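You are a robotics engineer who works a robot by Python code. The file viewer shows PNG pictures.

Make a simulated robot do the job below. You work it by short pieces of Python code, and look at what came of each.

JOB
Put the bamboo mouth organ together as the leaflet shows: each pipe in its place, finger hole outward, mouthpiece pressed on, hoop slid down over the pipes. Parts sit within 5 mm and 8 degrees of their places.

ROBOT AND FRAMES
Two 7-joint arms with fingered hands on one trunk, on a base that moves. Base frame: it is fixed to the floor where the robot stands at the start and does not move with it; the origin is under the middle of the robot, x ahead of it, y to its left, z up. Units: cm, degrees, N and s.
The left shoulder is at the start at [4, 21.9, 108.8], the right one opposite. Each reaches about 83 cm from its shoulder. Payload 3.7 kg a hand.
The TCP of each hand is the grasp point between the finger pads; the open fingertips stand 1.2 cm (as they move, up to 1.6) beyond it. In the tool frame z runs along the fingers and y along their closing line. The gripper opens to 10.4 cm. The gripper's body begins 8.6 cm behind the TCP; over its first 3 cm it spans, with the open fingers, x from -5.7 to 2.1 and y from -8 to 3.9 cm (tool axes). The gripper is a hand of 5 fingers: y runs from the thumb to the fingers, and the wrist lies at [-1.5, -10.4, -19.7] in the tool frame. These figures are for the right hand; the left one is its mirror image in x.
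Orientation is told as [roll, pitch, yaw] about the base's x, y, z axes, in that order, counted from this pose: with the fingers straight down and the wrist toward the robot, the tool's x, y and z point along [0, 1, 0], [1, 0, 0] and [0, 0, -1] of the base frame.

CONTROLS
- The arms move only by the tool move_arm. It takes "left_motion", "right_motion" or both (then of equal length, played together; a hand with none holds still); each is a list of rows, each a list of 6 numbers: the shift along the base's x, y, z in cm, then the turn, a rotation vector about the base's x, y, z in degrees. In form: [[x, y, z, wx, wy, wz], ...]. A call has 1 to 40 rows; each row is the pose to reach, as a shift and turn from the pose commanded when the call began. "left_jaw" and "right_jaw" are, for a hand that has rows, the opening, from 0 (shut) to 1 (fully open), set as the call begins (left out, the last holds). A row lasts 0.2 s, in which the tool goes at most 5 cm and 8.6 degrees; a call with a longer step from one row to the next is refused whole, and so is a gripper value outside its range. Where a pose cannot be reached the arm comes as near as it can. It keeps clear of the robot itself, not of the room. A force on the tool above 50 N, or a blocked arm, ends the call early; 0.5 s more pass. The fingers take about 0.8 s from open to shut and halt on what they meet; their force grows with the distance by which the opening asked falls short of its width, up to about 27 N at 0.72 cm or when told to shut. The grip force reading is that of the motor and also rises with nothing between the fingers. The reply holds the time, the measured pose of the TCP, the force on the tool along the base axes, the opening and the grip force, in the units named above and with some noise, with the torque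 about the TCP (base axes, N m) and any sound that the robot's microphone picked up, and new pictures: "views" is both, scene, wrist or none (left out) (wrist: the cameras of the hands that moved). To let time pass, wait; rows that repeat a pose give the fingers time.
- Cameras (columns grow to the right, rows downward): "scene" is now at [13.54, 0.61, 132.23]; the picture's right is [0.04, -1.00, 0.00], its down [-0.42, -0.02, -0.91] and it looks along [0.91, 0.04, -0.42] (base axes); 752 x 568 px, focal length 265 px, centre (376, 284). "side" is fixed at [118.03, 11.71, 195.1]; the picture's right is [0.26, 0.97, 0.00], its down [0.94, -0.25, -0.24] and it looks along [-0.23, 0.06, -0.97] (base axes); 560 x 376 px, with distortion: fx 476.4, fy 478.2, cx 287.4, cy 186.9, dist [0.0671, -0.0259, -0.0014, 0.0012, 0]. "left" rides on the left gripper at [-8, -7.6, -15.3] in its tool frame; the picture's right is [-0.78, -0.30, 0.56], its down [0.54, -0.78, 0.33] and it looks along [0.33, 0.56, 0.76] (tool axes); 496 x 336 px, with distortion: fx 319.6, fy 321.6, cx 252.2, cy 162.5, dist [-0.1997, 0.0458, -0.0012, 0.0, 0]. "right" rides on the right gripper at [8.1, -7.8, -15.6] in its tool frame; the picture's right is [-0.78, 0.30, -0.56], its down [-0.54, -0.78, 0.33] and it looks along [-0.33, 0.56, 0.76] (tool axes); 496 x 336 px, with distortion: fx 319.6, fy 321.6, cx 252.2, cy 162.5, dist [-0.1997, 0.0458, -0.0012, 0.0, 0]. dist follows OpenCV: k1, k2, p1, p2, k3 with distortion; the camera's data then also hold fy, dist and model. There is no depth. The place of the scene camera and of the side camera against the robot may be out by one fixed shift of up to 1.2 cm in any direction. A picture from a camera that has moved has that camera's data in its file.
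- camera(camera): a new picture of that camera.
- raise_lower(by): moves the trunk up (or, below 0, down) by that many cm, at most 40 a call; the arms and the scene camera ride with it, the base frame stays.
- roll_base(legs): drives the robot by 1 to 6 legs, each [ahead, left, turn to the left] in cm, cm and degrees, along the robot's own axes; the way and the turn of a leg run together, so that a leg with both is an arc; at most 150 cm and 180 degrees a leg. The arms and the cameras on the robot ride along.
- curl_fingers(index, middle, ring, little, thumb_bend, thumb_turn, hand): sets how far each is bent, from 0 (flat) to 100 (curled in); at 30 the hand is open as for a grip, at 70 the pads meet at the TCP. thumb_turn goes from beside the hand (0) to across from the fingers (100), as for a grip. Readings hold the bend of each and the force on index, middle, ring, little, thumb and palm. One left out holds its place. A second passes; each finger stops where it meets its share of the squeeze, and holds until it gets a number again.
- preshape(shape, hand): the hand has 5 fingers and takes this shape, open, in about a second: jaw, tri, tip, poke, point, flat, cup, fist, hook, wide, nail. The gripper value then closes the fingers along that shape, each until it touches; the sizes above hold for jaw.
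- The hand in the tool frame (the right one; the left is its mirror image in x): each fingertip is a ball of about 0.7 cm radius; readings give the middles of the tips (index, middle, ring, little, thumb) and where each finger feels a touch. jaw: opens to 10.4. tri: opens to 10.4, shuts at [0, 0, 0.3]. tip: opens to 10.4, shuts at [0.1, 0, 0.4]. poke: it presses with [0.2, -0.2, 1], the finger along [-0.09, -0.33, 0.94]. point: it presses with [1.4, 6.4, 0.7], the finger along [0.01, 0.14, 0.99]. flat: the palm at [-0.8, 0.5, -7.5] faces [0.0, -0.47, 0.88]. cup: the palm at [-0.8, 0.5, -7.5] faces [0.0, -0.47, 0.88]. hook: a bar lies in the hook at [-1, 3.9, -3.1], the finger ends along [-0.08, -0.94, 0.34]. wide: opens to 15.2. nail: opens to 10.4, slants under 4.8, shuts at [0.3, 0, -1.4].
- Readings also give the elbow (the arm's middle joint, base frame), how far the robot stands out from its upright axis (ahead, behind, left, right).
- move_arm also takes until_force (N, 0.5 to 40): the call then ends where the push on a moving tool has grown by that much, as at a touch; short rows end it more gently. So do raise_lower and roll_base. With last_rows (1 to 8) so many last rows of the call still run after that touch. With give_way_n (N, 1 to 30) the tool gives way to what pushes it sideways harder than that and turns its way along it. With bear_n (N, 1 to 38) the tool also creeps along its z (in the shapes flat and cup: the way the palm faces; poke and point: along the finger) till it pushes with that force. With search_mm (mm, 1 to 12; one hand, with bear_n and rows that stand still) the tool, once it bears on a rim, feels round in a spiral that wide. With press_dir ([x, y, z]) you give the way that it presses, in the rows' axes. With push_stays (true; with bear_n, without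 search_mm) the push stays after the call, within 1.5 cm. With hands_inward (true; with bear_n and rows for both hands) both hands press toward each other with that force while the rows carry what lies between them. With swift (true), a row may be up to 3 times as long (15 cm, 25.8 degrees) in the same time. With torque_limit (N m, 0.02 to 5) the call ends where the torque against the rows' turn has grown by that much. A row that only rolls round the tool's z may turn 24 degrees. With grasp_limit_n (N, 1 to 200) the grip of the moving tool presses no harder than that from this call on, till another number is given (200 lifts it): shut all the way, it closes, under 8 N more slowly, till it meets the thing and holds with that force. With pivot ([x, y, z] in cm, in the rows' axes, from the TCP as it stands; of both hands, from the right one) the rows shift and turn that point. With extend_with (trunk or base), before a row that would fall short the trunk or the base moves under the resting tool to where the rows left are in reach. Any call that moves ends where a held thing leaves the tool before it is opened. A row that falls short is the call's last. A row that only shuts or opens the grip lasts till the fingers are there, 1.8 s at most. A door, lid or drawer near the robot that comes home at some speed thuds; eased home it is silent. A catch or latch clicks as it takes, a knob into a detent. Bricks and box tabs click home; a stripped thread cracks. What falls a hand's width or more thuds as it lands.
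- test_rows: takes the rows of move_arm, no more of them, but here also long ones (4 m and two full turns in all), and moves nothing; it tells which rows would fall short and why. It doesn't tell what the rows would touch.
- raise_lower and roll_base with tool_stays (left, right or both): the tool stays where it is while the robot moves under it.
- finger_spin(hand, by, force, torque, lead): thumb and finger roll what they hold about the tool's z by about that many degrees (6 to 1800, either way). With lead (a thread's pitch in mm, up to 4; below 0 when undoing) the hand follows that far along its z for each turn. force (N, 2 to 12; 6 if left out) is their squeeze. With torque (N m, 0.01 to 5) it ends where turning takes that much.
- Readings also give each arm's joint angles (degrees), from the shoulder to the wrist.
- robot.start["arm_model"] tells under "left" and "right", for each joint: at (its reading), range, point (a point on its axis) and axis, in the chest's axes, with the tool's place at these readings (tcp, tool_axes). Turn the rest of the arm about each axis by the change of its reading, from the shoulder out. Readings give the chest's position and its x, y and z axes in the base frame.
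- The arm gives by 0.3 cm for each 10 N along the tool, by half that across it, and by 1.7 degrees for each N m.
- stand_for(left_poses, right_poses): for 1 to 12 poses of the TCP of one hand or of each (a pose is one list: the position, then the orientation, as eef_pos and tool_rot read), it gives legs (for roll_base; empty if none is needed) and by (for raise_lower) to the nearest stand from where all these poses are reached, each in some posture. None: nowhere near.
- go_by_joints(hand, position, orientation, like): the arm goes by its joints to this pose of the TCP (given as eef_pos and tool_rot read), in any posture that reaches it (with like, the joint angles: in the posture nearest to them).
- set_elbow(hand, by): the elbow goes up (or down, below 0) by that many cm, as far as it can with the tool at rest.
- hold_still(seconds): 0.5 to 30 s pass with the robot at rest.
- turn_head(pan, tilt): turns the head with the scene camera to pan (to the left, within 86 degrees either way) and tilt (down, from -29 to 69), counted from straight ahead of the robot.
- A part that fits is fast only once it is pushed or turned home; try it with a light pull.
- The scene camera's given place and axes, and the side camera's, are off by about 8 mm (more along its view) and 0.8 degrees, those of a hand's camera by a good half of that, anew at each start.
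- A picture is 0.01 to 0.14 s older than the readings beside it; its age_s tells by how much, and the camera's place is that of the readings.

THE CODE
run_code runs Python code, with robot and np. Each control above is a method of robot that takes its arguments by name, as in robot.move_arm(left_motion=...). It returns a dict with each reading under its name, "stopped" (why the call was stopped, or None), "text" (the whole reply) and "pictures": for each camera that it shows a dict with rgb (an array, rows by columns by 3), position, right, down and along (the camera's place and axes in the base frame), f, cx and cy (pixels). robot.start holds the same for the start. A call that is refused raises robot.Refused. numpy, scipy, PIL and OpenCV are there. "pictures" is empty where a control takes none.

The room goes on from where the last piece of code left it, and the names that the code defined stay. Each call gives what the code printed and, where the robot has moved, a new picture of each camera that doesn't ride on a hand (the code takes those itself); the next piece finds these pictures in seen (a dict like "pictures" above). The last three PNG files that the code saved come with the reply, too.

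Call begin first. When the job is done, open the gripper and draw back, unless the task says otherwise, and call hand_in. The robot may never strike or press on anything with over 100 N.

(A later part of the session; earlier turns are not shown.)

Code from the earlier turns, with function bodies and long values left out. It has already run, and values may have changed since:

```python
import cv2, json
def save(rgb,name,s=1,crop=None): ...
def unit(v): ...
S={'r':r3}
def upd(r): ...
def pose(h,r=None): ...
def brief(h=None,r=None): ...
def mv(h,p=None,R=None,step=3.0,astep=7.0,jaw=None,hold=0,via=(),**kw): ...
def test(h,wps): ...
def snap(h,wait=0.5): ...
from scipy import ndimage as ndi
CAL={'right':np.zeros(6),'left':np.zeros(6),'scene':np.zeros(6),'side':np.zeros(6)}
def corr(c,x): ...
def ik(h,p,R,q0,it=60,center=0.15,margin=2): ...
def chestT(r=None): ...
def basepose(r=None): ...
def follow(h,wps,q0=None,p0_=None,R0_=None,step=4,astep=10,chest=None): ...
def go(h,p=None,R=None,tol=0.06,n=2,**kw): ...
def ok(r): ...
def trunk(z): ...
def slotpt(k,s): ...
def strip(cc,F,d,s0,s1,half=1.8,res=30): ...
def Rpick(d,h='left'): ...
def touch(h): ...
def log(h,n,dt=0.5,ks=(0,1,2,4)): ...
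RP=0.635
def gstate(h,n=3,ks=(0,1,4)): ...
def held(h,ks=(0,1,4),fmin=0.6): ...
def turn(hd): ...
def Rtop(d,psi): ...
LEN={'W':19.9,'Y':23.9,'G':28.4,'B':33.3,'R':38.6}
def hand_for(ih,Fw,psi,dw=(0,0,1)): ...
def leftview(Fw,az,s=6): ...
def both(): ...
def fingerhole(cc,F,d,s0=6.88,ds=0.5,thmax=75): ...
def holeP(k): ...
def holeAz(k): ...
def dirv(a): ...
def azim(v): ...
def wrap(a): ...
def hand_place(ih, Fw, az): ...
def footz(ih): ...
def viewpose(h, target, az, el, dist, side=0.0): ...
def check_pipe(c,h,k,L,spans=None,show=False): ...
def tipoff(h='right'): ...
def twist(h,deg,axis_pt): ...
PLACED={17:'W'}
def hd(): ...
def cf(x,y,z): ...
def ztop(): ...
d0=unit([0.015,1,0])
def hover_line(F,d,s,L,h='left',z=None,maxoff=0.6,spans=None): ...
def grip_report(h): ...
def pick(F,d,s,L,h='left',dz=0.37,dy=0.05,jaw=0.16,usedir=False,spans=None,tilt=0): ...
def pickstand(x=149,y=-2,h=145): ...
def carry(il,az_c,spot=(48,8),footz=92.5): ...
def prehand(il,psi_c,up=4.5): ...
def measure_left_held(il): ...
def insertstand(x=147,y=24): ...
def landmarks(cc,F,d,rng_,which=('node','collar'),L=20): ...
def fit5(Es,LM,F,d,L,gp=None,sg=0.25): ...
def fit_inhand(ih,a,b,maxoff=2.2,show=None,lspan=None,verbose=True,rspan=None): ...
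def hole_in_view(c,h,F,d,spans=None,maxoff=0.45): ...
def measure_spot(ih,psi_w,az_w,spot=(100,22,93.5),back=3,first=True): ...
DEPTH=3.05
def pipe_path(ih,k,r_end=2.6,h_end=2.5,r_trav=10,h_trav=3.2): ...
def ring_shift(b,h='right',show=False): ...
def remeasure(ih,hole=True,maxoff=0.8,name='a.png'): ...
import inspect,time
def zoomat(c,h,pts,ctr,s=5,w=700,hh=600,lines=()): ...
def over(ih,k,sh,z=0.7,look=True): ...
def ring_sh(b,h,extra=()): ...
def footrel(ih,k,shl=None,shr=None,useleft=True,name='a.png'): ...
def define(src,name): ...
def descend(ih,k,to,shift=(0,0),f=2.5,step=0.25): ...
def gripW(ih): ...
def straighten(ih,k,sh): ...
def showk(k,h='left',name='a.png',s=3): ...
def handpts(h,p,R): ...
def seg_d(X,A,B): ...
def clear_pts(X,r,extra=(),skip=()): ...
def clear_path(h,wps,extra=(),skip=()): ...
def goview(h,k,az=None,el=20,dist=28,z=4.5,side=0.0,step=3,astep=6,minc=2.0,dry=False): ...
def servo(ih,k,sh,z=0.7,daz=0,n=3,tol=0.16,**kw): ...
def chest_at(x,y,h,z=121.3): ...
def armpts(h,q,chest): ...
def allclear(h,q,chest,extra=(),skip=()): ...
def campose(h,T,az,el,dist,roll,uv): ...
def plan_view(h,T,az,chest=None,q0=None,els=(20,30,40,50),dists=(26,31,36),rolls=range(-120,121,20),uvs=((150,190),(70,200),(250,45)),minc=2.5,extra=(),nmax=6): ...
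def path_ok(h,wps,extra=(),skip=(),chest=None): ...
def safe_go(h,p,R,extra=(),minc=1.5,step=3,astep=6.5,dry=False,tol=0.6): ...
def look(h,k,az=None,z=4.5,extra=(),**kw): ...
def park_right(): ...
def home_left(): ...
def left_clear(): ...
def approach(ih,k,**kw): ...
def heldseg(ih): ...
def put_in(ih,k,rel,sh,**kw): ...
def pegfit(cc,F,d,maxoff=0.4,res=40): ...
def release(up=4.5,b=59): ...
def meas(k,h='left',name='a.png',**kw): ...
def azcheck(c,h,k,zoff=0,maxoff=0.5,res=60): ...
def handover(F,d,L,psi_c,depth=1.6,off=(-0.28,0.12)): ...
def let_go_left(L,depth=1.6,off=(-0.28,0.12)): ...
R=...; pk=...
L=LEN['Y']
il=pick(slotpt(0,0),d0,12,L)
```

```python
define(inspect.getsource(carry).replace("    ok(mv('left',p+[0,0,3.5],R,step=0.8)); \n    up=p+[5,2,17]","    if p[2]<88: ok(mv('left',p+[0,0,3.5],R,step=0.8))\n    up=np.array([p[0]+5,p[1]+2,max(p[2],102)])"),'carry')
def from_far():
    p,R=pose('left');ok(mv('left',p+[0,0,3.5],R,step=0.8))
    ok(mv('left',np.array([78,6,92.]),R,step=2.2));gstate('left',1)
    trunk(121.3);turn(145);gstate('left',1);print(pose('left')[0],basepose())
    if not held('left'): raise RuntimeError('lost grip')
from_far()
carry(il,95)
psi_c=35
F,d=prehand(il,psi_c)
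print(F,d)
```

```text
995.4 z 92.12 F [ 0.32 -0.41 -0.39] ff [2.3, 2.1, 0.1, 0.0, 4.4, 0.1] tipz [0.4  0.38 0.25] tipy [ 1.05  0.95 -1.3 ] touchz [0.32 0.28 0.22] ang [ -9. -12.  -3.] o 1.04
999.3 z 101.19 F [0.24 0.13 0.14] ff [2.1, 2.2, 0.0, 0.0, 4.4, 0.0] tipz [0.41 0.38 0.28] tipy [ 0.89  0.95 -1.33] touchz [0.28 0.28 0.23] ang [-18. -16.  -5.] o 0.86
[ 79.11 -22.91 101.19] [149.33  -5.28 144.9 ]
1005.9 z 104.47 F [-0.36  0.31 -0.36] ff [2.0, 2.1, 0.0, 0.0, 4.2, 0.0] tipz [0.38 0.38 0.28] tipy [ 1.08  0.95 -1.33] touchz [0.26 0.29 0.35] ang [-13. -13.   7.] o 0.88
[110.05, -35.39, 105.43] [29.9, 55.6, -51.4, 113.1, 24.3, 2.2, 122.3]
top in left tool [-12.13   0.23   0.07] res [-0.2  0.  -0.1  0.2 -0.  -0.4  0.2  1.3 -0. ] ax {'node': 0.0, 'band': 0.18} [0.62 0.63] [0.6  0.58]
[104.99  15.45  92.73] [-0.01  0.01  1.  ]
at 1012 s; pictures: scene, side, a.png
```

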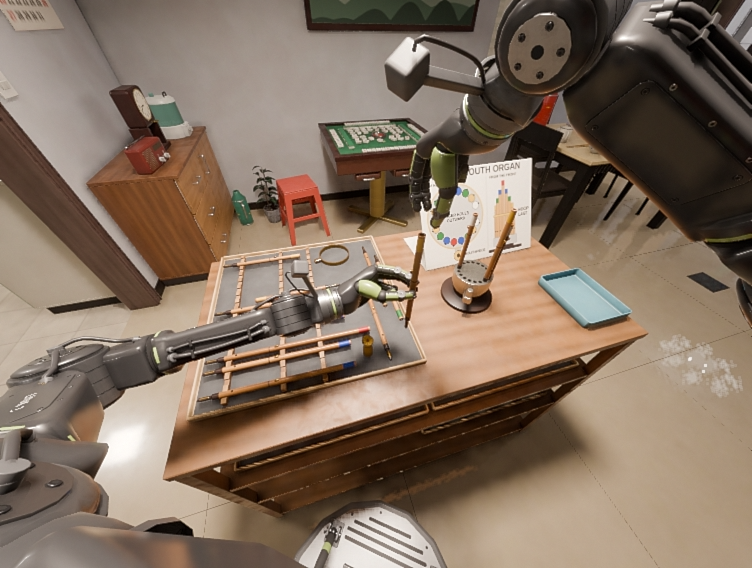

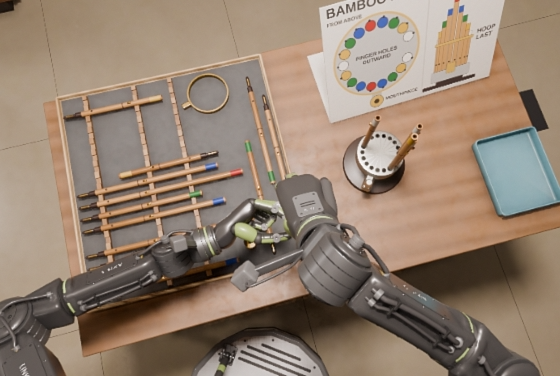

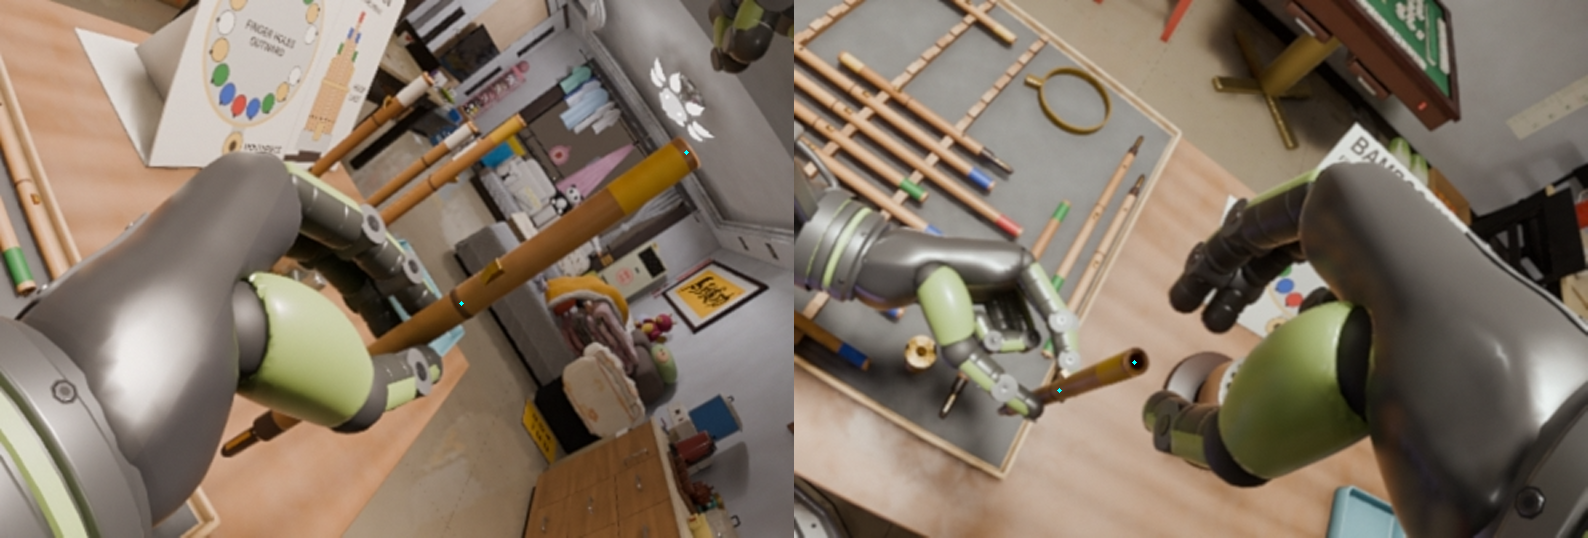

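```python
ih=handover(F,d,L,psi_c)
save(snap('right')['rgb'],'a.png',1.4)
```

```text
open tips [[0.57, 2.62, 0.31], [-1.06, 2.42, 0.41], [-2.47, -0.96, -6.15], [-3.63, -1.0, -6.63], [-0.11, -2.62, 0.25]]
1020.0 ff [1.8, 2.4, 0.0, 0.0, 3.8, 0.1] b [65, 67, 100, 100, 71, 100] tips [[1.22, 0.44], [1.0, 0.51], [-0.94, 0.45]] touch [[0.24, 0.71, 0.46], [-0.58, 0.71, 0.59], [0.05, -0.33, 0.44]] g 3.8 o 0.67
1020.5 ff [1.8, 3.6, 0.0, 0.0, 4.5, 0.0] b [69, 69, 100, 100, 69, 100] tips [[0.8, 0.46], [0.88, 0.46], [-1.1, 0.3]] touch [[0.3, 0.36, 0.42], [-0.74, 0.46, 0.42], [-0.2, -0.53, 0.32]] g 4.7 o 0.64
[[0.73, 0.8, 0.46], [-1.07, 0.88, 0.46], [-2.59, -1.07, -6.16], [-3.63, -1.0, -6.63], [-0.05, -1.1, 0.3]]
1025.0 ff [1.5, 3.9, 0.0, 0.1, 4.5, 0.0] b [69, 69, 100, 100, 69, 100] tips [[0.8, 0.46], [0.88, 0.46], [-1.08, 0.27]] touch [[0.24, 0.37, 0.39], [-0.84, 0.51, 0.43], [-0.27, -0.64, 0.38]] g 4.5 o 0.59
at 1026 s; pictures: scene, side, a.png
```

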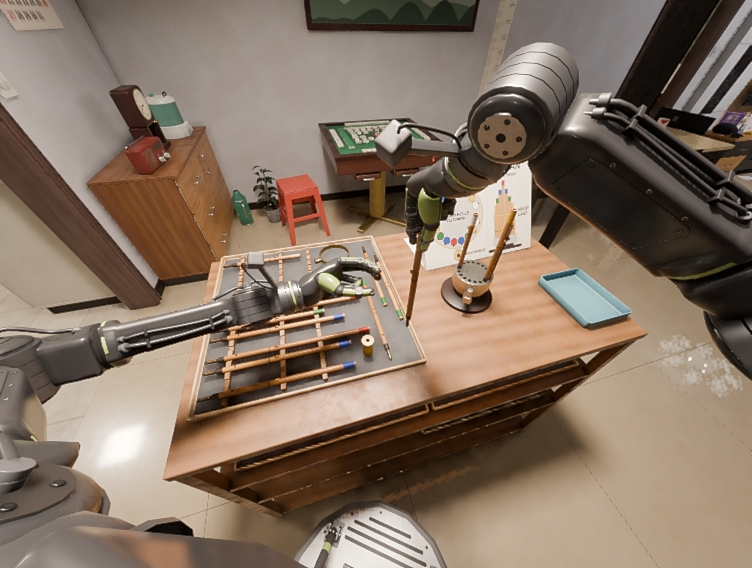

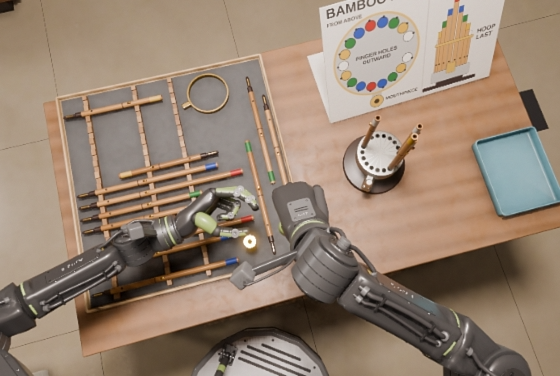

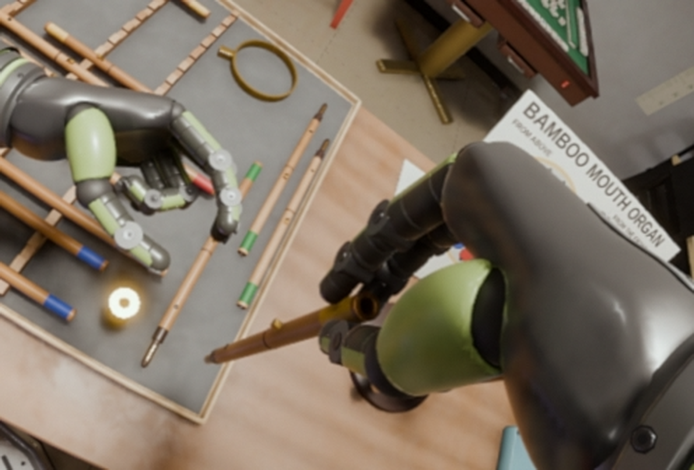

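```python
insertstand()
ih=measure_spot(ih,232,266)
k=10
left_clear()
approach(ih,k)
x=look('left',k,258,z=2.5,extra=heldseg(ih),els=(24,),dists=(28,31),rolls=(160,180,-160,-140),uvs=((160,170),))
ih,rel,sh=footrel(ih,k,name='b.png')
```

```text
[147.18  24.23 179.7 ]
1030.9 ff [1.5, 3.7, 0.1, 0.0, 4.4, 0.0] b [70, 69, 100, 100, 69, 100] tips [[0.8, 0.46], [0.88, 0.46], [-1.08, 0.27]] touch [[0.19, 0.4, 0.43], [-0.78, 0.5, 0.41], [-0.28, -0.57, 0.37]] g 5.1 o 0.58
F [-0.45  0.32 22.79] d [   0.8    0.1 -100. ] tl [ 0.02  0.1  -0.04] res [-0.   0.   0.  -0.   0.5 -0.3 -0.3  0.2 -2.7 -0.4] LM [(14.3, -0.04), (4.3, 0.03), (14.3, 0.03), (4.3, -0.03)]
F [-0.62  0.1  22.85] d [   1.    0. -100.] tl [-0.27 -0.05 -0.01] res [ 0.1  0.   0.  -0.2  0.   0.  -0.1  0.2 -2.8  0.9] LM [(14.3, 0.0), (4.3, 0.0), (14.3, 0.0), (4.3, -0.03)]
hole az 312.0 th 31 s 6.93 c 0.97 delta 80.2
seat clearance {'pipes': 1.1, 'chest': 15.3, 'leaflet': 22.5, 'table': 25.6}
path 6.9 19.00642518468794 every row is in reach
1046.7 ff [1.6, 3.6, 0.0, 0.1, 4.3, 0.0] b [70, 69, 100, 100, 69, 100] tips [[0.67, 0.43], [0.88, 0.46], [-1.08, 0.27]] touch [[0.21, 0.38, 0.4], [-0.8, 0.54, 0.35], [-0.31, -0.6, 0.26]] g 4.5 o 0.58
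Traceback (most recent call last):
  File "code143", line 6, in <module>
    x=look('left',k,258,z=2.5,extra=heldseg(ih),els=(24,),dists=(28,31),rolls=(160,180,-160,-140),uvs=((160,170),))
  File "code116", line 24, in look
    raise RuntimeError('no view')
RuntimeError: no view
at 1047 s; pictures: scene, side, a.png
```

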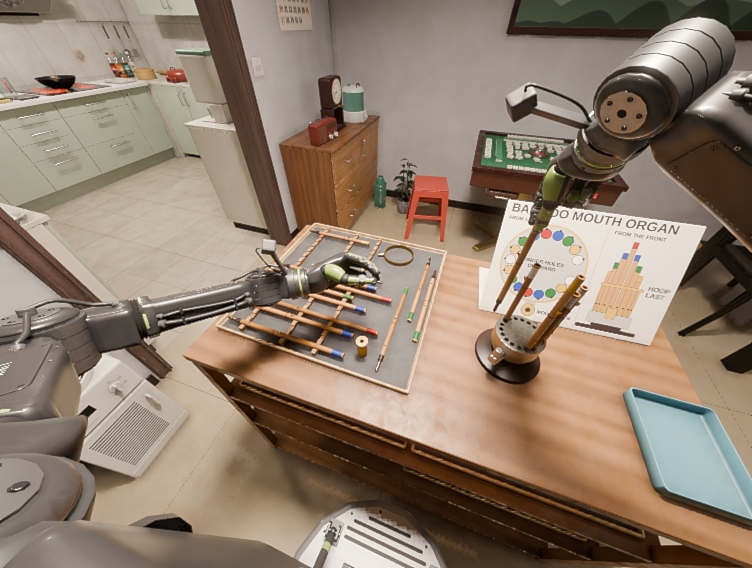

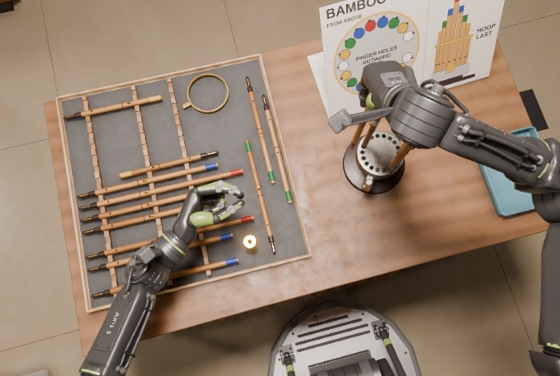

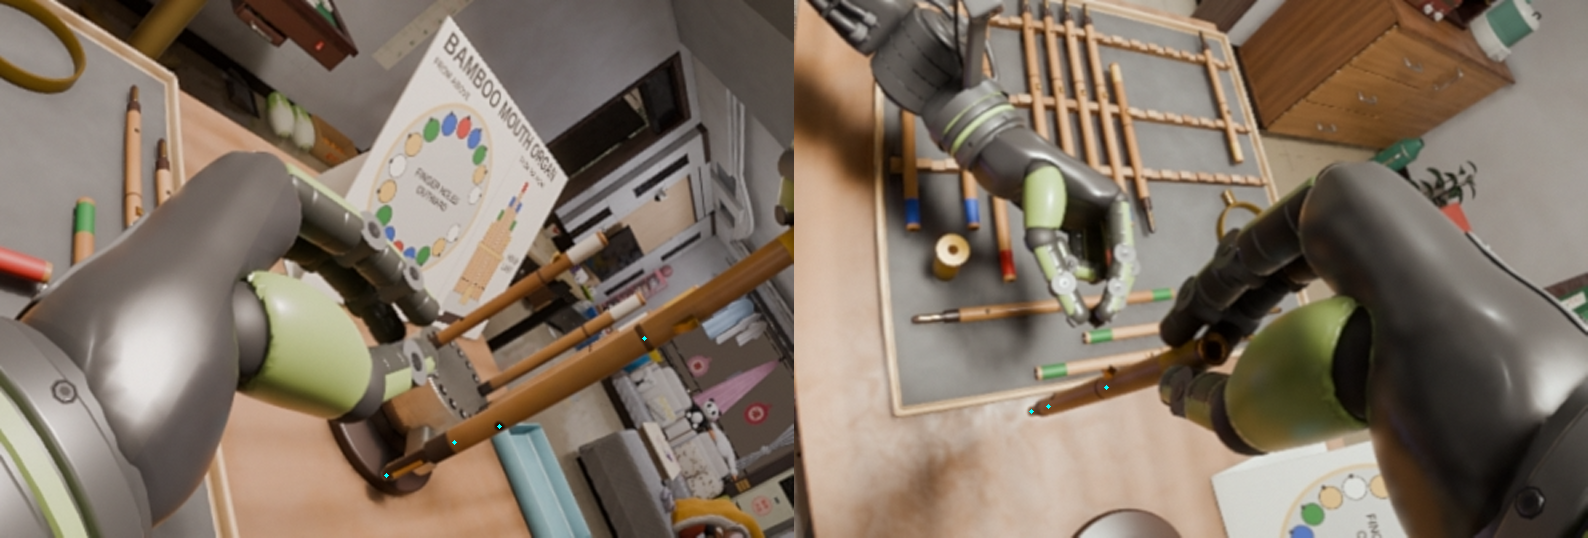

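```python
print(S['r']['left_joint angles'])
for az in (250,260):
    o=plan_view('left',holeP(k)+[0,0,2.5],az,els=(24,),dists=(28,32),rolls=range(-160,181,20),uvs=((160,170),(230,60)),extra=heldseg(ih),nmax=6)
    print(az,[(x['el'],x['dist'],x['uv'],x['roll'],int(x['mg']),round(float(x['c']),1)) for x in o])
    for x in o[:2]: print(np.round(x['q']),path_ok('left',[(x['p'],x['R'])],heldseg(ih))[:3],test('left',[(x['p'],x['R'])])['text'][:200])
```

```text
[44.7, 62.5, -67.0, 93.3, 8.3, 31.0, 146.2]
250 [(24, 28, (160, 170), 160, 37, 4.9), (24, 28, (160, 170), 140, 32, 4.4), (24, 28, (230, 60), 160, 35, 2.6), (24, 28, (160, 170), 120, 17, 2.8), (24, 32, (230, 60), 140, 30, 4.3), (24, 32, (160, 170), 160, 35, 8.3)]
[ 73.  23. -79.  61. 126. -71. 118.] (np.float64(4.933679923074105), np.float64(2.0), np.float64(8.267855410180886)) left hand would fall short: row 1 (row 1: joint 3, 7 at its end (1 is at the shoulder); short by 11.0 cm and 57.0 degrees; another posture of the arm reaches the last pose; with extend_with the robot 
[ 78.  19. -83.  57. 132. -76. 138.] (np.float64(4.350430731439674), np.float64(2.0), np.float64(5.6440845391426855)) left hand would fall short: row 1 (row 1: joint 3, 7 at its end (1 is at the shoulder); short by 12.3 cm and 72.0 degrees; another posture of the arm reaches the last pose; with extend_with the robot 
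260 [(24, 28, (160, 170), 160, 39, 4.7), (24, 28, (230, 60), 160, 38, 2.9), (24, 28, (160, 170), 140, 22, 4.7), (24, 32, (230, 60), 160, 35, 5.8), (24, 28, (160, 170), 120, 6, 3.1), (24, 32, (230, 60), 140, 26, 4.4)]
[ 73.  30. -84.  78. 124. -54. 132.] (np.float64(4.669195543831147), np.float64(2.0), np.float64(5.40201693262762)) left hand would fall short: row 1 (row 1: joint 3, 7 at its end (1 is at the shoulder); short by 9.6 cm and 49.0 degrees; another posture of the arm reaches the last pose; with extend_with the robot l
[ 58.  27. -61.  79. 126. -51. 126.] (np.float64(2.941676159517149), np.float64(2.0), np.float64(14.203485996637013)) left hand would fall short: row 1 (row 1: joint 3, 7 at its end (1 is at the shoulder); short by 10.6 cm and 50.0 degrees; another posture of the arm reaches the last pose; with extend_with the robot
at 1047 s; pictures: scene, side
```

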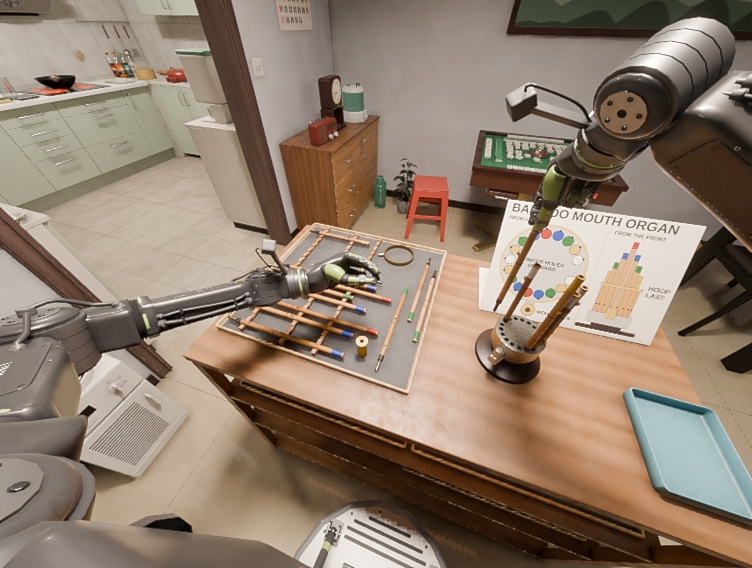

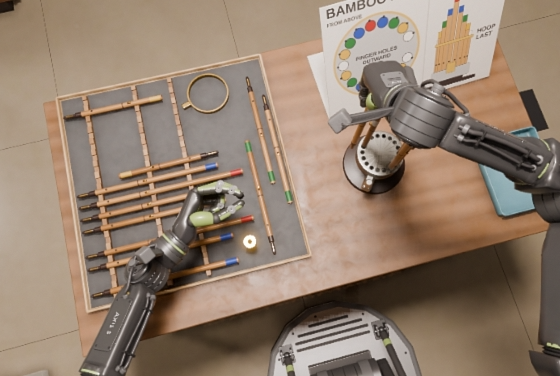

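```python
def look(h,k,az=None,z=4.5,extra=(),**kw):
    az=holeAz(k) if az is None else az
    for attempt in range(2):
        for x in plan_view(h,holeP(k)+[0,0,z],az,extra=extra,nmax=4,**kw):
            if safe_go(h,x['p'],x['R'],extra): print('look',h,k,az,x['el'],x['dist'],x['uv'],x['roll']);return x
        if attempt==0:
            sg=1 if h=='left' else -1
            if not safe_go(h,cf(50,sg*20,102),Rtop([0,0,1],hd()-sg*30),extra,tol=2): break
            print('reset wrist',S['r'][h+'_joint angles'])
    raise RuntimeError('no view')
x=look('left',k,253,z=2.5,extra=heldseg(ih),els=(24,),dists=(28,31),rolls=(160,180,-160,-140),uvs=((160,170),))
ih,rel,sh=footrel(ih,k,name='b.png')
```

```text
Traceback (most recent call last):
  File "code145", line 11, in <module>
    x=look('left',k,253,z=2.5,extra=heldseg(ih),els=(24,),dists=(28,31),rolls=(160,180,-160,-140),uvs=((160,170),))
  File "code145", line 10, in look
    raise RuntimeError('no view')
RuntimeError: no view
at 1047 s; pictures: none, as the robot has not moved
```

```python
print(pose('left')[0])
for c_,ps in (((50,20,102),-30),((50,28,105),0),((52,22,104),-10),((55,25,104),-30),((55,25,108),20)):
    wp=[(cf(*c_),Rtop([0,0,1],hd()+ps))];r_=path_ok('left',wp,heldseg(ih));print(c_,ps,np.round(r_[:3],1),np.round(r_[3]),test('left',wp)['text'][:150].split('\n')[0])
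```

```text
[ 96.43   7.64 102.38]
(50, 20, 102) -30 [9.5 2.  4.3] [ 128.   46. -145.  101.  -53.   27.  170.] left hand would fall short: row 1 (row 1: joint 3, 7 at its end (1 is at the shoulder); short by 0.8 cm and 23.0 degrees; another posture of the arm r
(50, 28, 105) 0 [ 9.7  2.  11.5] [ 130.   57. -145.   91.  -47.   36.  170.] left hand would fall short: row 1 (row 1: joint 3, 7 at its end (1 is at the shoulder); short by 6.0 cm and 47.0 degrees; another posture of the arm r
(52, 22, 104) -10 [9.6 2.  9.2] [ 128.   46. -145.   91.  -43.   30.  170.] left hand would fall short: row 1 (row 1: joint 3, 7 at its end (1 is at the shoulder); short by 2.5 cm and 40.0 degrees; another posture of the arm r
(55, 25, 104) -30 [9.6 2.  1.3] [ 129.   46. -145.   92.  -54.   30.  170.] left hand would fall short: row 1 (row 1: joint 3, 7 at its end (1 is at the shoulder); short by 0.1 cm and 3.0 degrees; another posture of the arm re
(55, 25, 108) 20 [ 9.9  2.  17.1] [ 125.   46. -145.   77.  -31.   36.  170.] left hand would fall short: row 1 (row 1: joint 3, 7 at its end (1 is at the shoulder); short by 6.6 cm and 55.0 degrees; another posture of the arm r
at 1047 s; pictures: scene, side
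```

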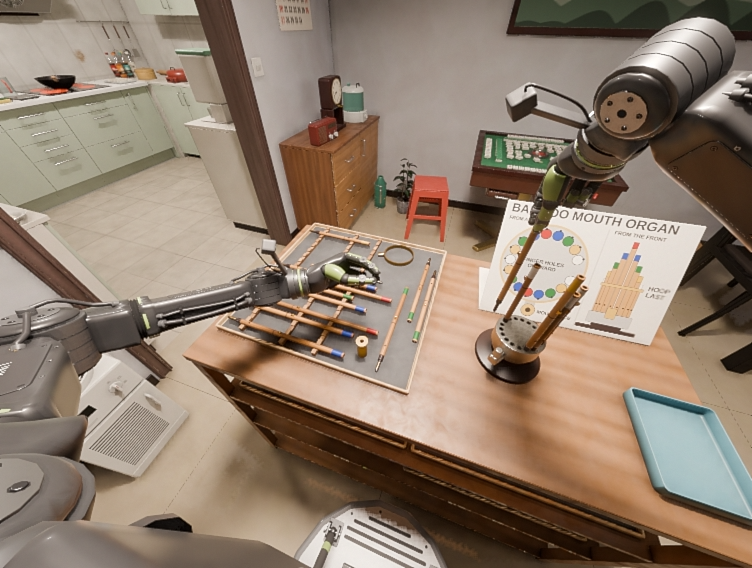

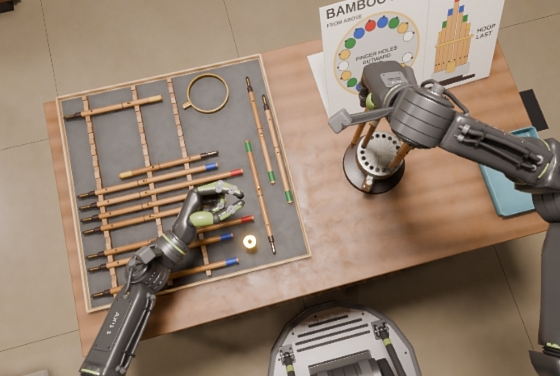

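```python
def joint_go(h,p,R,q1,extra=(),minc=1.5,dry=False,step=3,astep=6.5,mids=()):
    ch=chestT();o,A=ch;q0=np.array(S['r'][h+'_joint angles'],float);p0,R0=pose(h)
    c0=min(allclear(h,q0,ch,extra).values())
    qs=[q0]+[np.array(m,float) for m in mids]+[np.array(q1,float)];Q=[]
    for a_,b_ in zip(qs[:-1],qs[1:]):
        n=max(2,int(np.abs(b_-a_).max()/10)+1);Q+=[a_+(b_-a_)*(i+1)/n for i in range(n)]
    c=min(min(allclear(h,q,ch,extra).values()) for q in Q)
    W=[armpts(h,q,ch)[2:] for q in Q];ps,Rs=armpts(h,q0,ch)[2:]
    wps=[]
    for i,(pp,RR) in enumerate(W):
        t=(i+1)/len(W);wps.append((pp+(p0-ps)*(1-t)+(p-W[-1][0])*t,RR))
    wps[-1]=(p,R);t=test(h,wps[-40:])['text'].split('\n')[0]
    print('joint path clearance %.1f'%c,t[:120])
    if c<min(minc,c0-0.2) or not t.startswith('every'): return False
    if not dry: ok(go(h,p,R,via=wps[:-1],tol=0.6,step=step,astep=astep,n=1))
    return True
def reach(h,p,R,q1=None,extra=(),**kw):
    if safe_go(h,p,R,extra,**kw): return True
    o,A=chestT();q0=np.array(S['r'][h+'_joint angles'],float)
    if q1 is None: q1=ik(h,A.T@(p-o),A.T@R,[75,63,-65,110,62,-78,48] if h=='left' else [100,80,-65,115,100,-88,15])[0]
    if joint_go(h,p,R,q1,extra): return True
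    for up in (12,24):
        m=(q0+q1)/2;m[0]+=up
        if joint_go(h,p,R,q1,extra,mids=[m]): return True
        m=(q0+q1)/2;m[1]+=up
        if joint_go(h,p,R,q1,extra,mids=[m]): return True
    return False
def look(h,k,az=None,z=4.5,extra=(),**kw):
    az=holeAz(k) if az is None else az
    for x in plan_view(h,holeP(k)+[0,0,z],az,extra=extra,nmax=4,**kw):
        if reach(h,x['p'],x['R'],x['q'],extra): print('look',h,k,az,x['el'],x['dist'],x['uv'],x['roll'],S['r'][h+'_joint angles']);return x
    raise RuntimeError('no view')
def home_left():
    if not reach('left',cf(50,28,105),Rtop([0,0,1],hd()),step=3.5,tol=1.5): raise RuntimeError('no path home')
x=look('left',k,253,z=2.5,extra=heldseg(ih),els=(24,),dists=(28,31),rolls=(160,180,-160,-140),uvs=((160,170),))
ih,rel,sh=footrel(ih,k,name='b.png')
```

```text
joint path clearance 2.2 every row is in reach
look left 10 253 24 28 (160, 170) 160 [72.5, 25.9, -80.1, 68.7, 125.4, -65.2, 123.5]
rel [-0.94 -2.7   2.44] moved [-0.31 -0.26] shl [-0.08 -1.  ] 7 shr [-0.05 -0.05] 10 peg 0.19 sc 16.0 lean [0.72 1.09]
at 1053 s; pictures: scene, side, b.png
```

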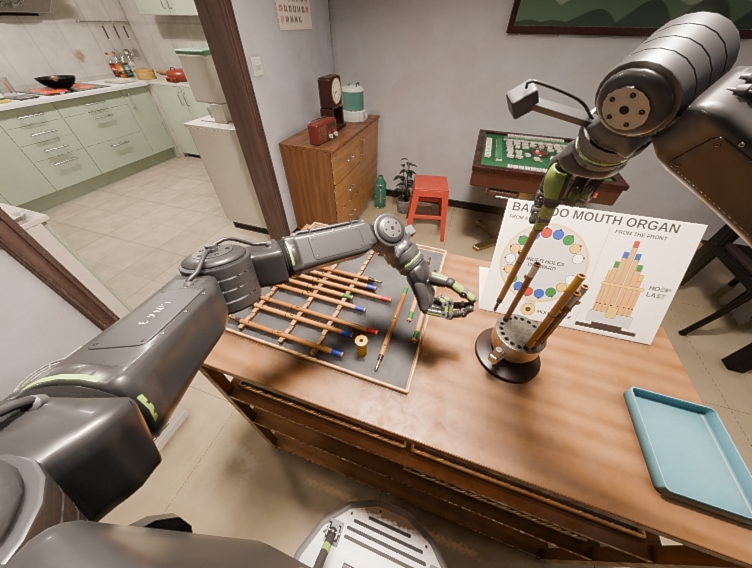

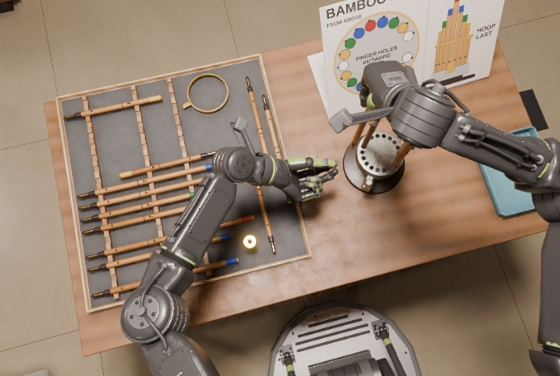

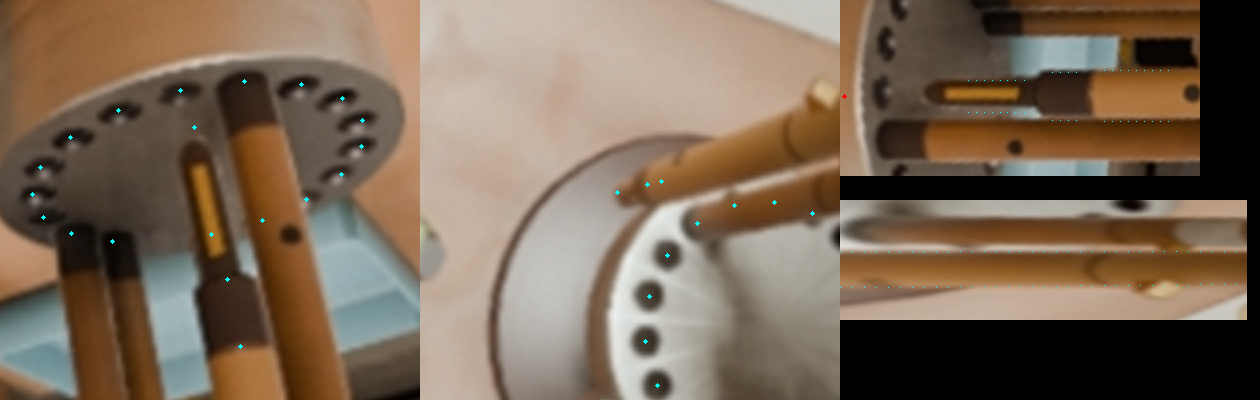

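```python
define(inspect.getsource(pegfit).replace("((1.2,2.7),0.40,0.6),((3.3,3.9),0.60,0.8),((4.6,6.2),0.64,1.2)","((1.2,2.6),0.37,0.6),((3.1,3.8),0.55,1.0),((4.6,6.2),0.59,1.0)"),'pegfit')
ih,rel,sh=servo(ih,k,sh,name='b.png')
if np.linalg.norm(rel[:2])<0.2:
    ih=put_in(ih,k,rel,sh,name='c.png')
    e=meas(k)
```

```text
rel [-0.1  -0.19  0.52] moved [ 0.19 -0.06] shl [-0.03 -1.09] 7 shr [-0.01 -0.  ] 10 peg -0.18 sc 14.0 lean [-0.29  0.41]
rel [ 0.03 -0.07  0.52] moved [ 0.2  -0.07] shl [-0.05 -1.09] 6 shr [ 0.14 -0.03] 10 peg -0.19 sc 14.4 lean [-0.8   0.59]
foot [ 0.14 -0.04 -0.76] F [-0.9, 0.3, 0.1] ff [1.6, 3.7, 0.0, 0.0, 4.3, 0.0]
rel [-0.05 -0.14 -0.74] moved [-0.13 -0.13] shl [-0.05 -1.07] 5 shr [ 0.06 -0.02] 10 peg 0.08 sc 12.9 lean [-0.46  0.91]
foot [ 0.34 -0.43 -2.49] F [-0.8, -0.6, -0.2] ff [1.6, 3.9, 0.1, 0.0, 4.3, 0.0]
foot [ 0.29 -0.5  -3.07] F [-0.5, -0.2, 0.3] ff [1.7, 3.8, 0.0, 0.0, 4.4, 0.0]
k 10 ERR edge 15.7 collar 1.7 th 15 s 6.62 c 0.84 off -0.11 r 0.68 | -0.26 r 0.55 sc 4.5
at 1064 s; pictures: scene, side, b.png, c.png, a.png
```

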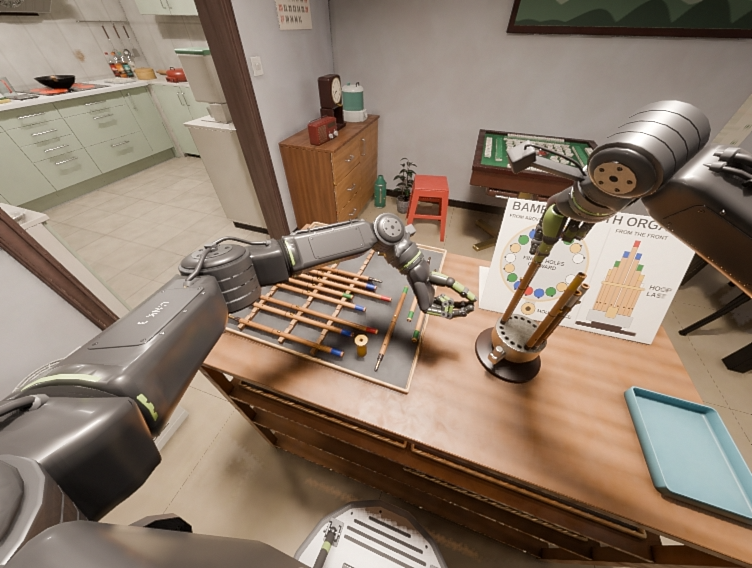

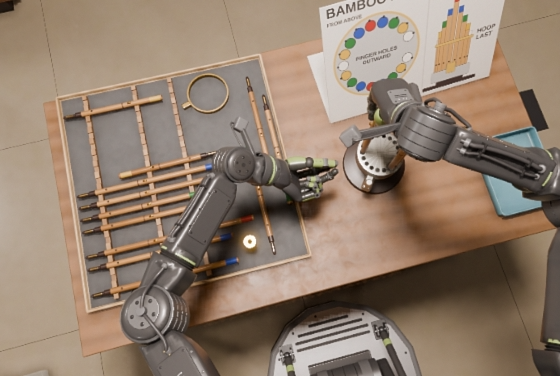

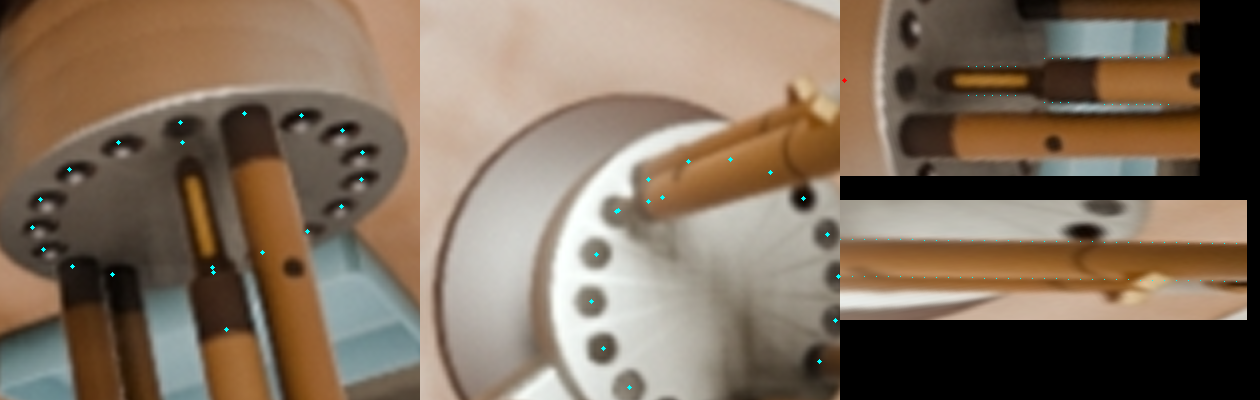

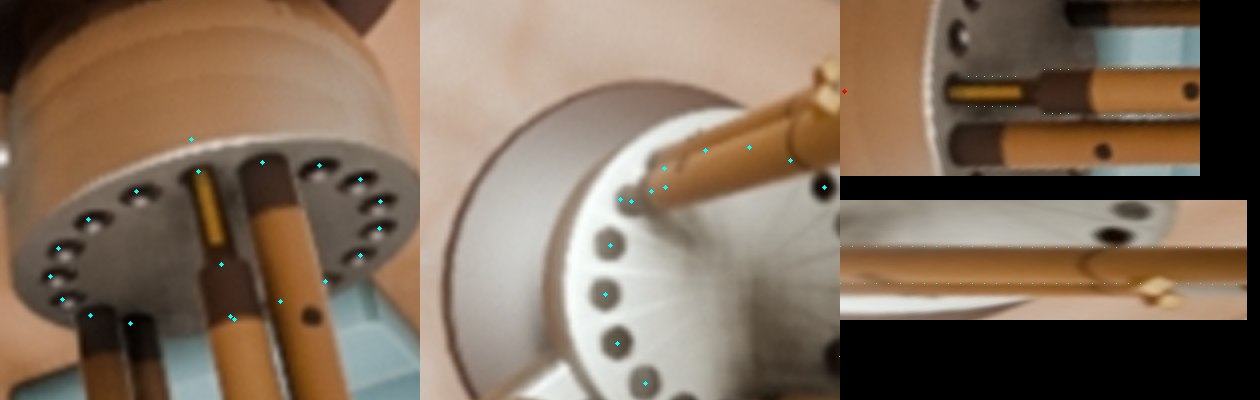

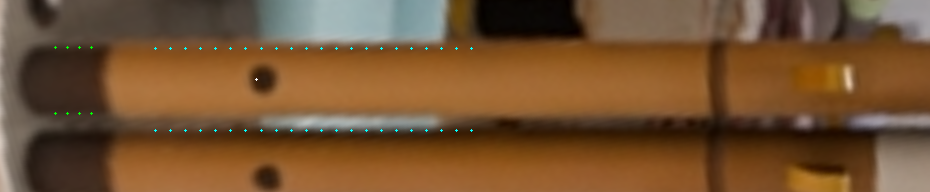

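```python
release(5)
PLACED[10]='Y'
meas(10);meas(9,name='b.png')
```

```text
after opening [0.0, 0.0, 0.0, 0.0, 0.0, 0.0] 2.22
k 10 ERR edge 19.5 collar 4.8 th 19 s 6.56 c 0.86 off -0.12 r 0.68 | -0.27 r 0.54 sc 3.7
k 9 ERR edge -0.1 collar -0.1 th -22 s 6.58 c 0.81 off -0.25 r 0.55 | -0.25 r 0.55 sc 11.1
at 1069 s; pictures: scene, side, a.png, b.png
```

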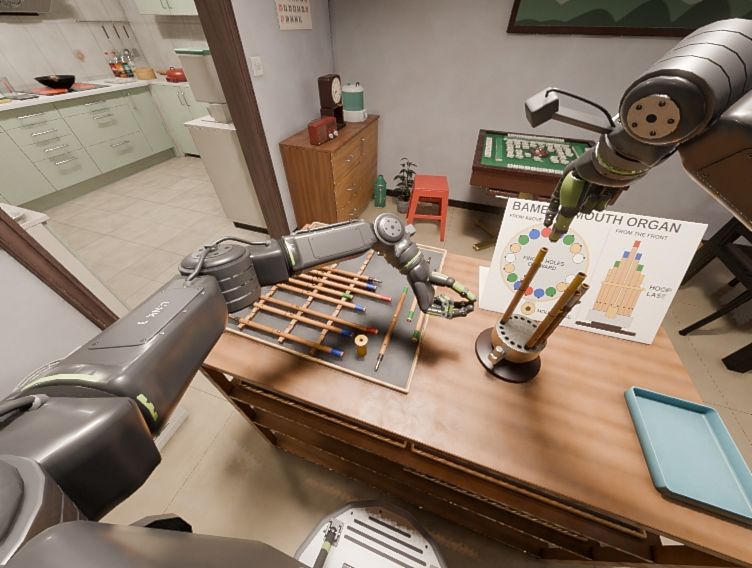

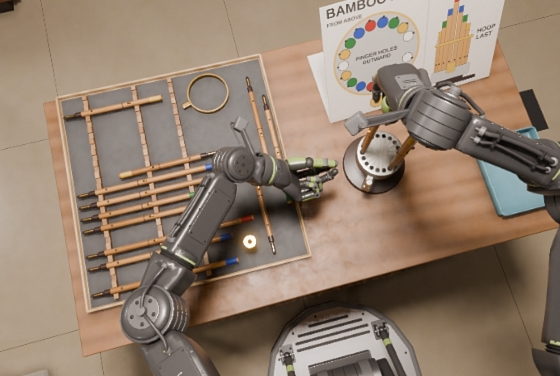

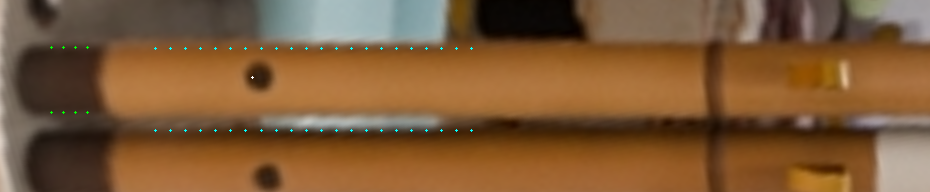

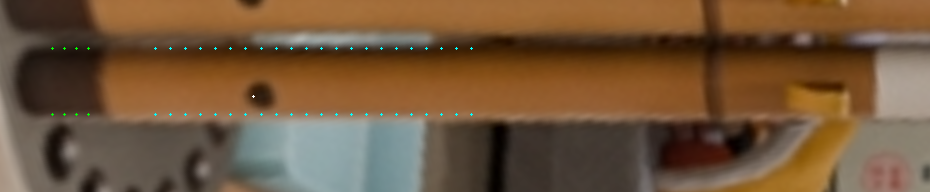

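```python
def merr(k,h='left',n=2,name=None):
    return float(np.mean([meas(k,h,name=name)[1] for i in range(n)]))
def release(up=4.5,b=59,k=None):
    upd(robot.curl_fingers(thumb_bend=62,hand='right'))
    if k: print('thumb off',S['r']['right_finger forces']);merr(k,n=1)
    r=upd(robot.curl_fingers(index=b-1,middle=b+1,thumb_bend=b+2,hand='right'))
    if k: merr(k,n=1)
    if up:
        p,R=pose('right');r=mv('right',p+[0,0,up],R,step=0.8,until_force=4)
    return r
def regrip(k,psi=None,depth=1.6,off=(-0.28,0.12)):
    p,R=pose('right');psi=azim(R[:,1]) if psi is None else psi
    Rr=Rtop([0,0,1],psi);top=holeP(k)+[0,0,LEN[PLACED[k]]-DEPTH];gp=top-[0,0,depth]-Rr@[off[0],off[1],0.42]
    ok(go('right',gp+[0,0,3.2],Rr,step=1.5,tol=0.1))
    r=mv('right',gp,Rr,step=0.6,until_force=3,hold=1)
    if r['stopped']: raise RuntimeError('touch')
    go('right',gp,Rr,tol=0.06,n=1)
    upd(robot.curl_fingers(index=68,middle=68,thumb_bend=69,hand='right'));log('right',2,ks=(0,1,4))
regrip(10);e=merr(10)
for i in range(3):
    if abs(e)<1.2: break
    twist('right',-e*1.1,holeP(10));e=merr(10)
release(5,k=10);merr(10,name='a.png')
```

```text
1074.9 ff [2.5, 2.1, 0.0, 0.1, 2.2, 0.0] b [65, 70, 100, 100, 68, 100] tips [[1.17, 0.42], [0.71, 0.23], [-1.13, 0.27]] touch [[0.28, 0.67, 0.38], [-0.65, 0.47, 0.35], [-0.12, -0.33, 0.38]] g 3.5 o 0.93
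1075.4 ff [2.4, 2.0, 0.0, 0.1, 2.1, 0.0] b [66, 70, 100, 100, 68, 100] tips [[1.17, 0.42], [0.71, 0.23], [-1.13, 0.27]] touch [[0.32, 0.73, 0.46], [-0.48, 0.54, 0.29], [-0.17, -0.45, 0.29]] g 3.1 o 0.93
k 10 ERR edge 19.3 collar 4.6 th 18 s 6.54 c 0.84 off -0.08 r 0.68 | -0.23 r 0.55 sc 2.9
k 10 ERR edge 19.4 collar 4.3 th 19 s 6.54 c 0.82 off -0.08 r 0.68 | -0.24 r 0.54 sc 3.4
k 10 ERR edge 17.8 collar 4.6 th 17 s 6.55 c 0.85 off -0.09 r 0.68 | -0.23 r 0.55 sc 2.8
k 10 ERR edge 17.6 collar 3.0 th 17 s 6.54 c 0.87 off -0.09 r 0.68 | -0.25 r 0.55 sc 2.6
k 10 ERR edge 11.1 collar -3.7 th 11 s 6.70 c 0.86 off -0.08 r 0.68 | -0.24 r 0.54 sc 3.0
k 10 ERR edge 11.1 collar -3.8 th 11 s 6.70 c 0.86 off -0.08 r 0.68 | -0.24 r 0.54 sc 3.5
k 10 ERR edge 16.5 collar 2.0 th 16 s 6.62 c 0.84 off -0.08 r 0.68 | -0.24 r 0.54 sc 3.8
k 10 ERR edge 16.1 collar 1.6 th 15 s 6.62 c 0.84 off -0.08 r 0.68 | -0.24 r 0.54 sc 3.5
thumb off [0.0, 0.0, 0.0, 0.0, 0.1, 0.0]
k 10 ERR edge 14.5 collar 1.5 th 14 s 6.57 c 0.85 off -0.13 r 0.68 | -0.27 r 0.55 sc 4.1
k 10 ERR edge 14.4 collar 0.4 th 14 s 6.56 c 0.86 off -0.10 r 0.68 | -0.25 r 0.55 sc 4.4
k 10 ERR edge 14.1 collar -0.8 th 14 s 6.57 c 0.86 off -0.10 r 0.68 | -0.26 r 0.55 sc 5.1
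k 10 ERR edge 14.1 collar 0.1 th 14 s 6.57 c 0.86 off -0.10 r 0.68 | -0.25 r 0.55 sc 4.7
at 1088 s; pictures: scene, side, a.png
```

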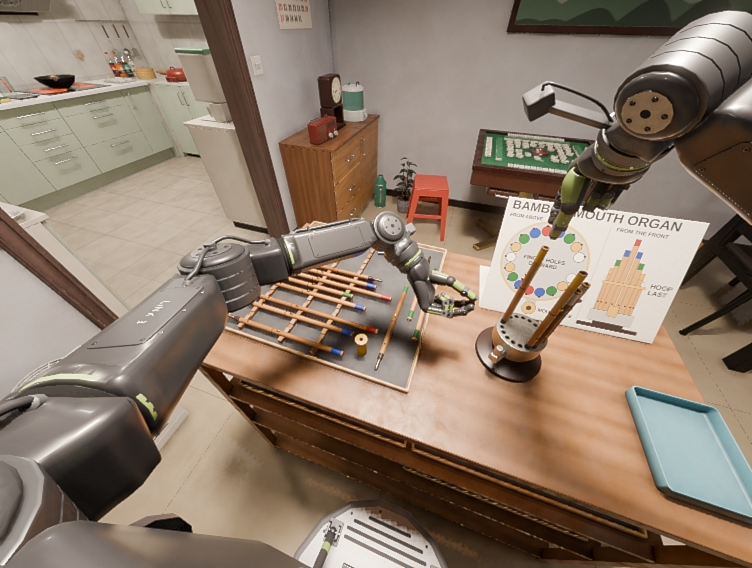

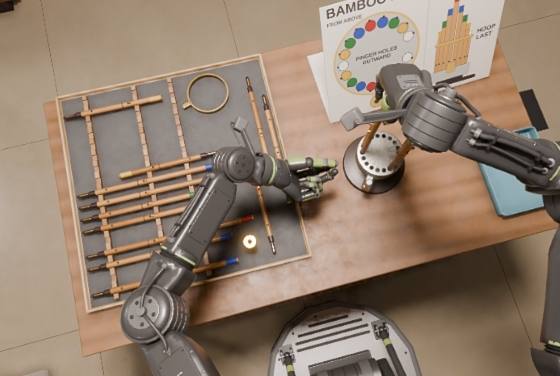

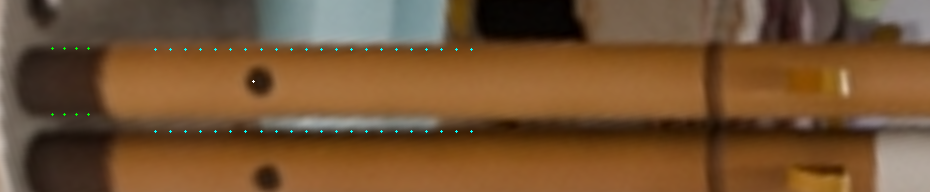

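```python
park_right();home_left()
pickstand(149,-5,124)
ok(go('left',[74,-15,104],Rpick(d0),tol=1,step=3.5))
trunk(113)
L=LEN['Y']
il=pick(slotpt(1,0),d0,12,L,dz=0.42)
```

```text
path clearance 2.4 margin 13
path clearance 6.6 margin 30
[149.01  -5.06 123.6 ]
hover: lateral [ 0.   -0.01] w [0.63 0.64] axial -0.4 {'node': -0.4, 'band': -0.28}
at [ 0.07 -0.19 -0.17] [0.0, 0.1, 0.0, 0.0, 0.0, 0.0] 1.7
1122.5 z 84.44 F [ 0.02 -0.1   0.01] ff [2.2, 2.1, 0.0, 0.0, 4.2, 0.1] tipz [0.45 0.37 0.3 ] tipy [ 1.08  1.17 -1.22] touchz [0.39 0.37 0.3 ] ang [-7. -0.  0.] o 1.0
1127.1 z 84.91 F [ 0.09 -0.16 -0.13] ff [2.1, 2.5, 0.0, 0.1, 4.3, 0.1] tipz [0.36 0.37 0.34] tipy [ 1.12  1.17 -1.21] touchz [0.39 0.38 0.31] ang [ 4.  1. -3.] o 1.03
in hand: off at grip 0.12 [0.11 0.07]
at 1128 s; pictures: scene, side, a.png
```

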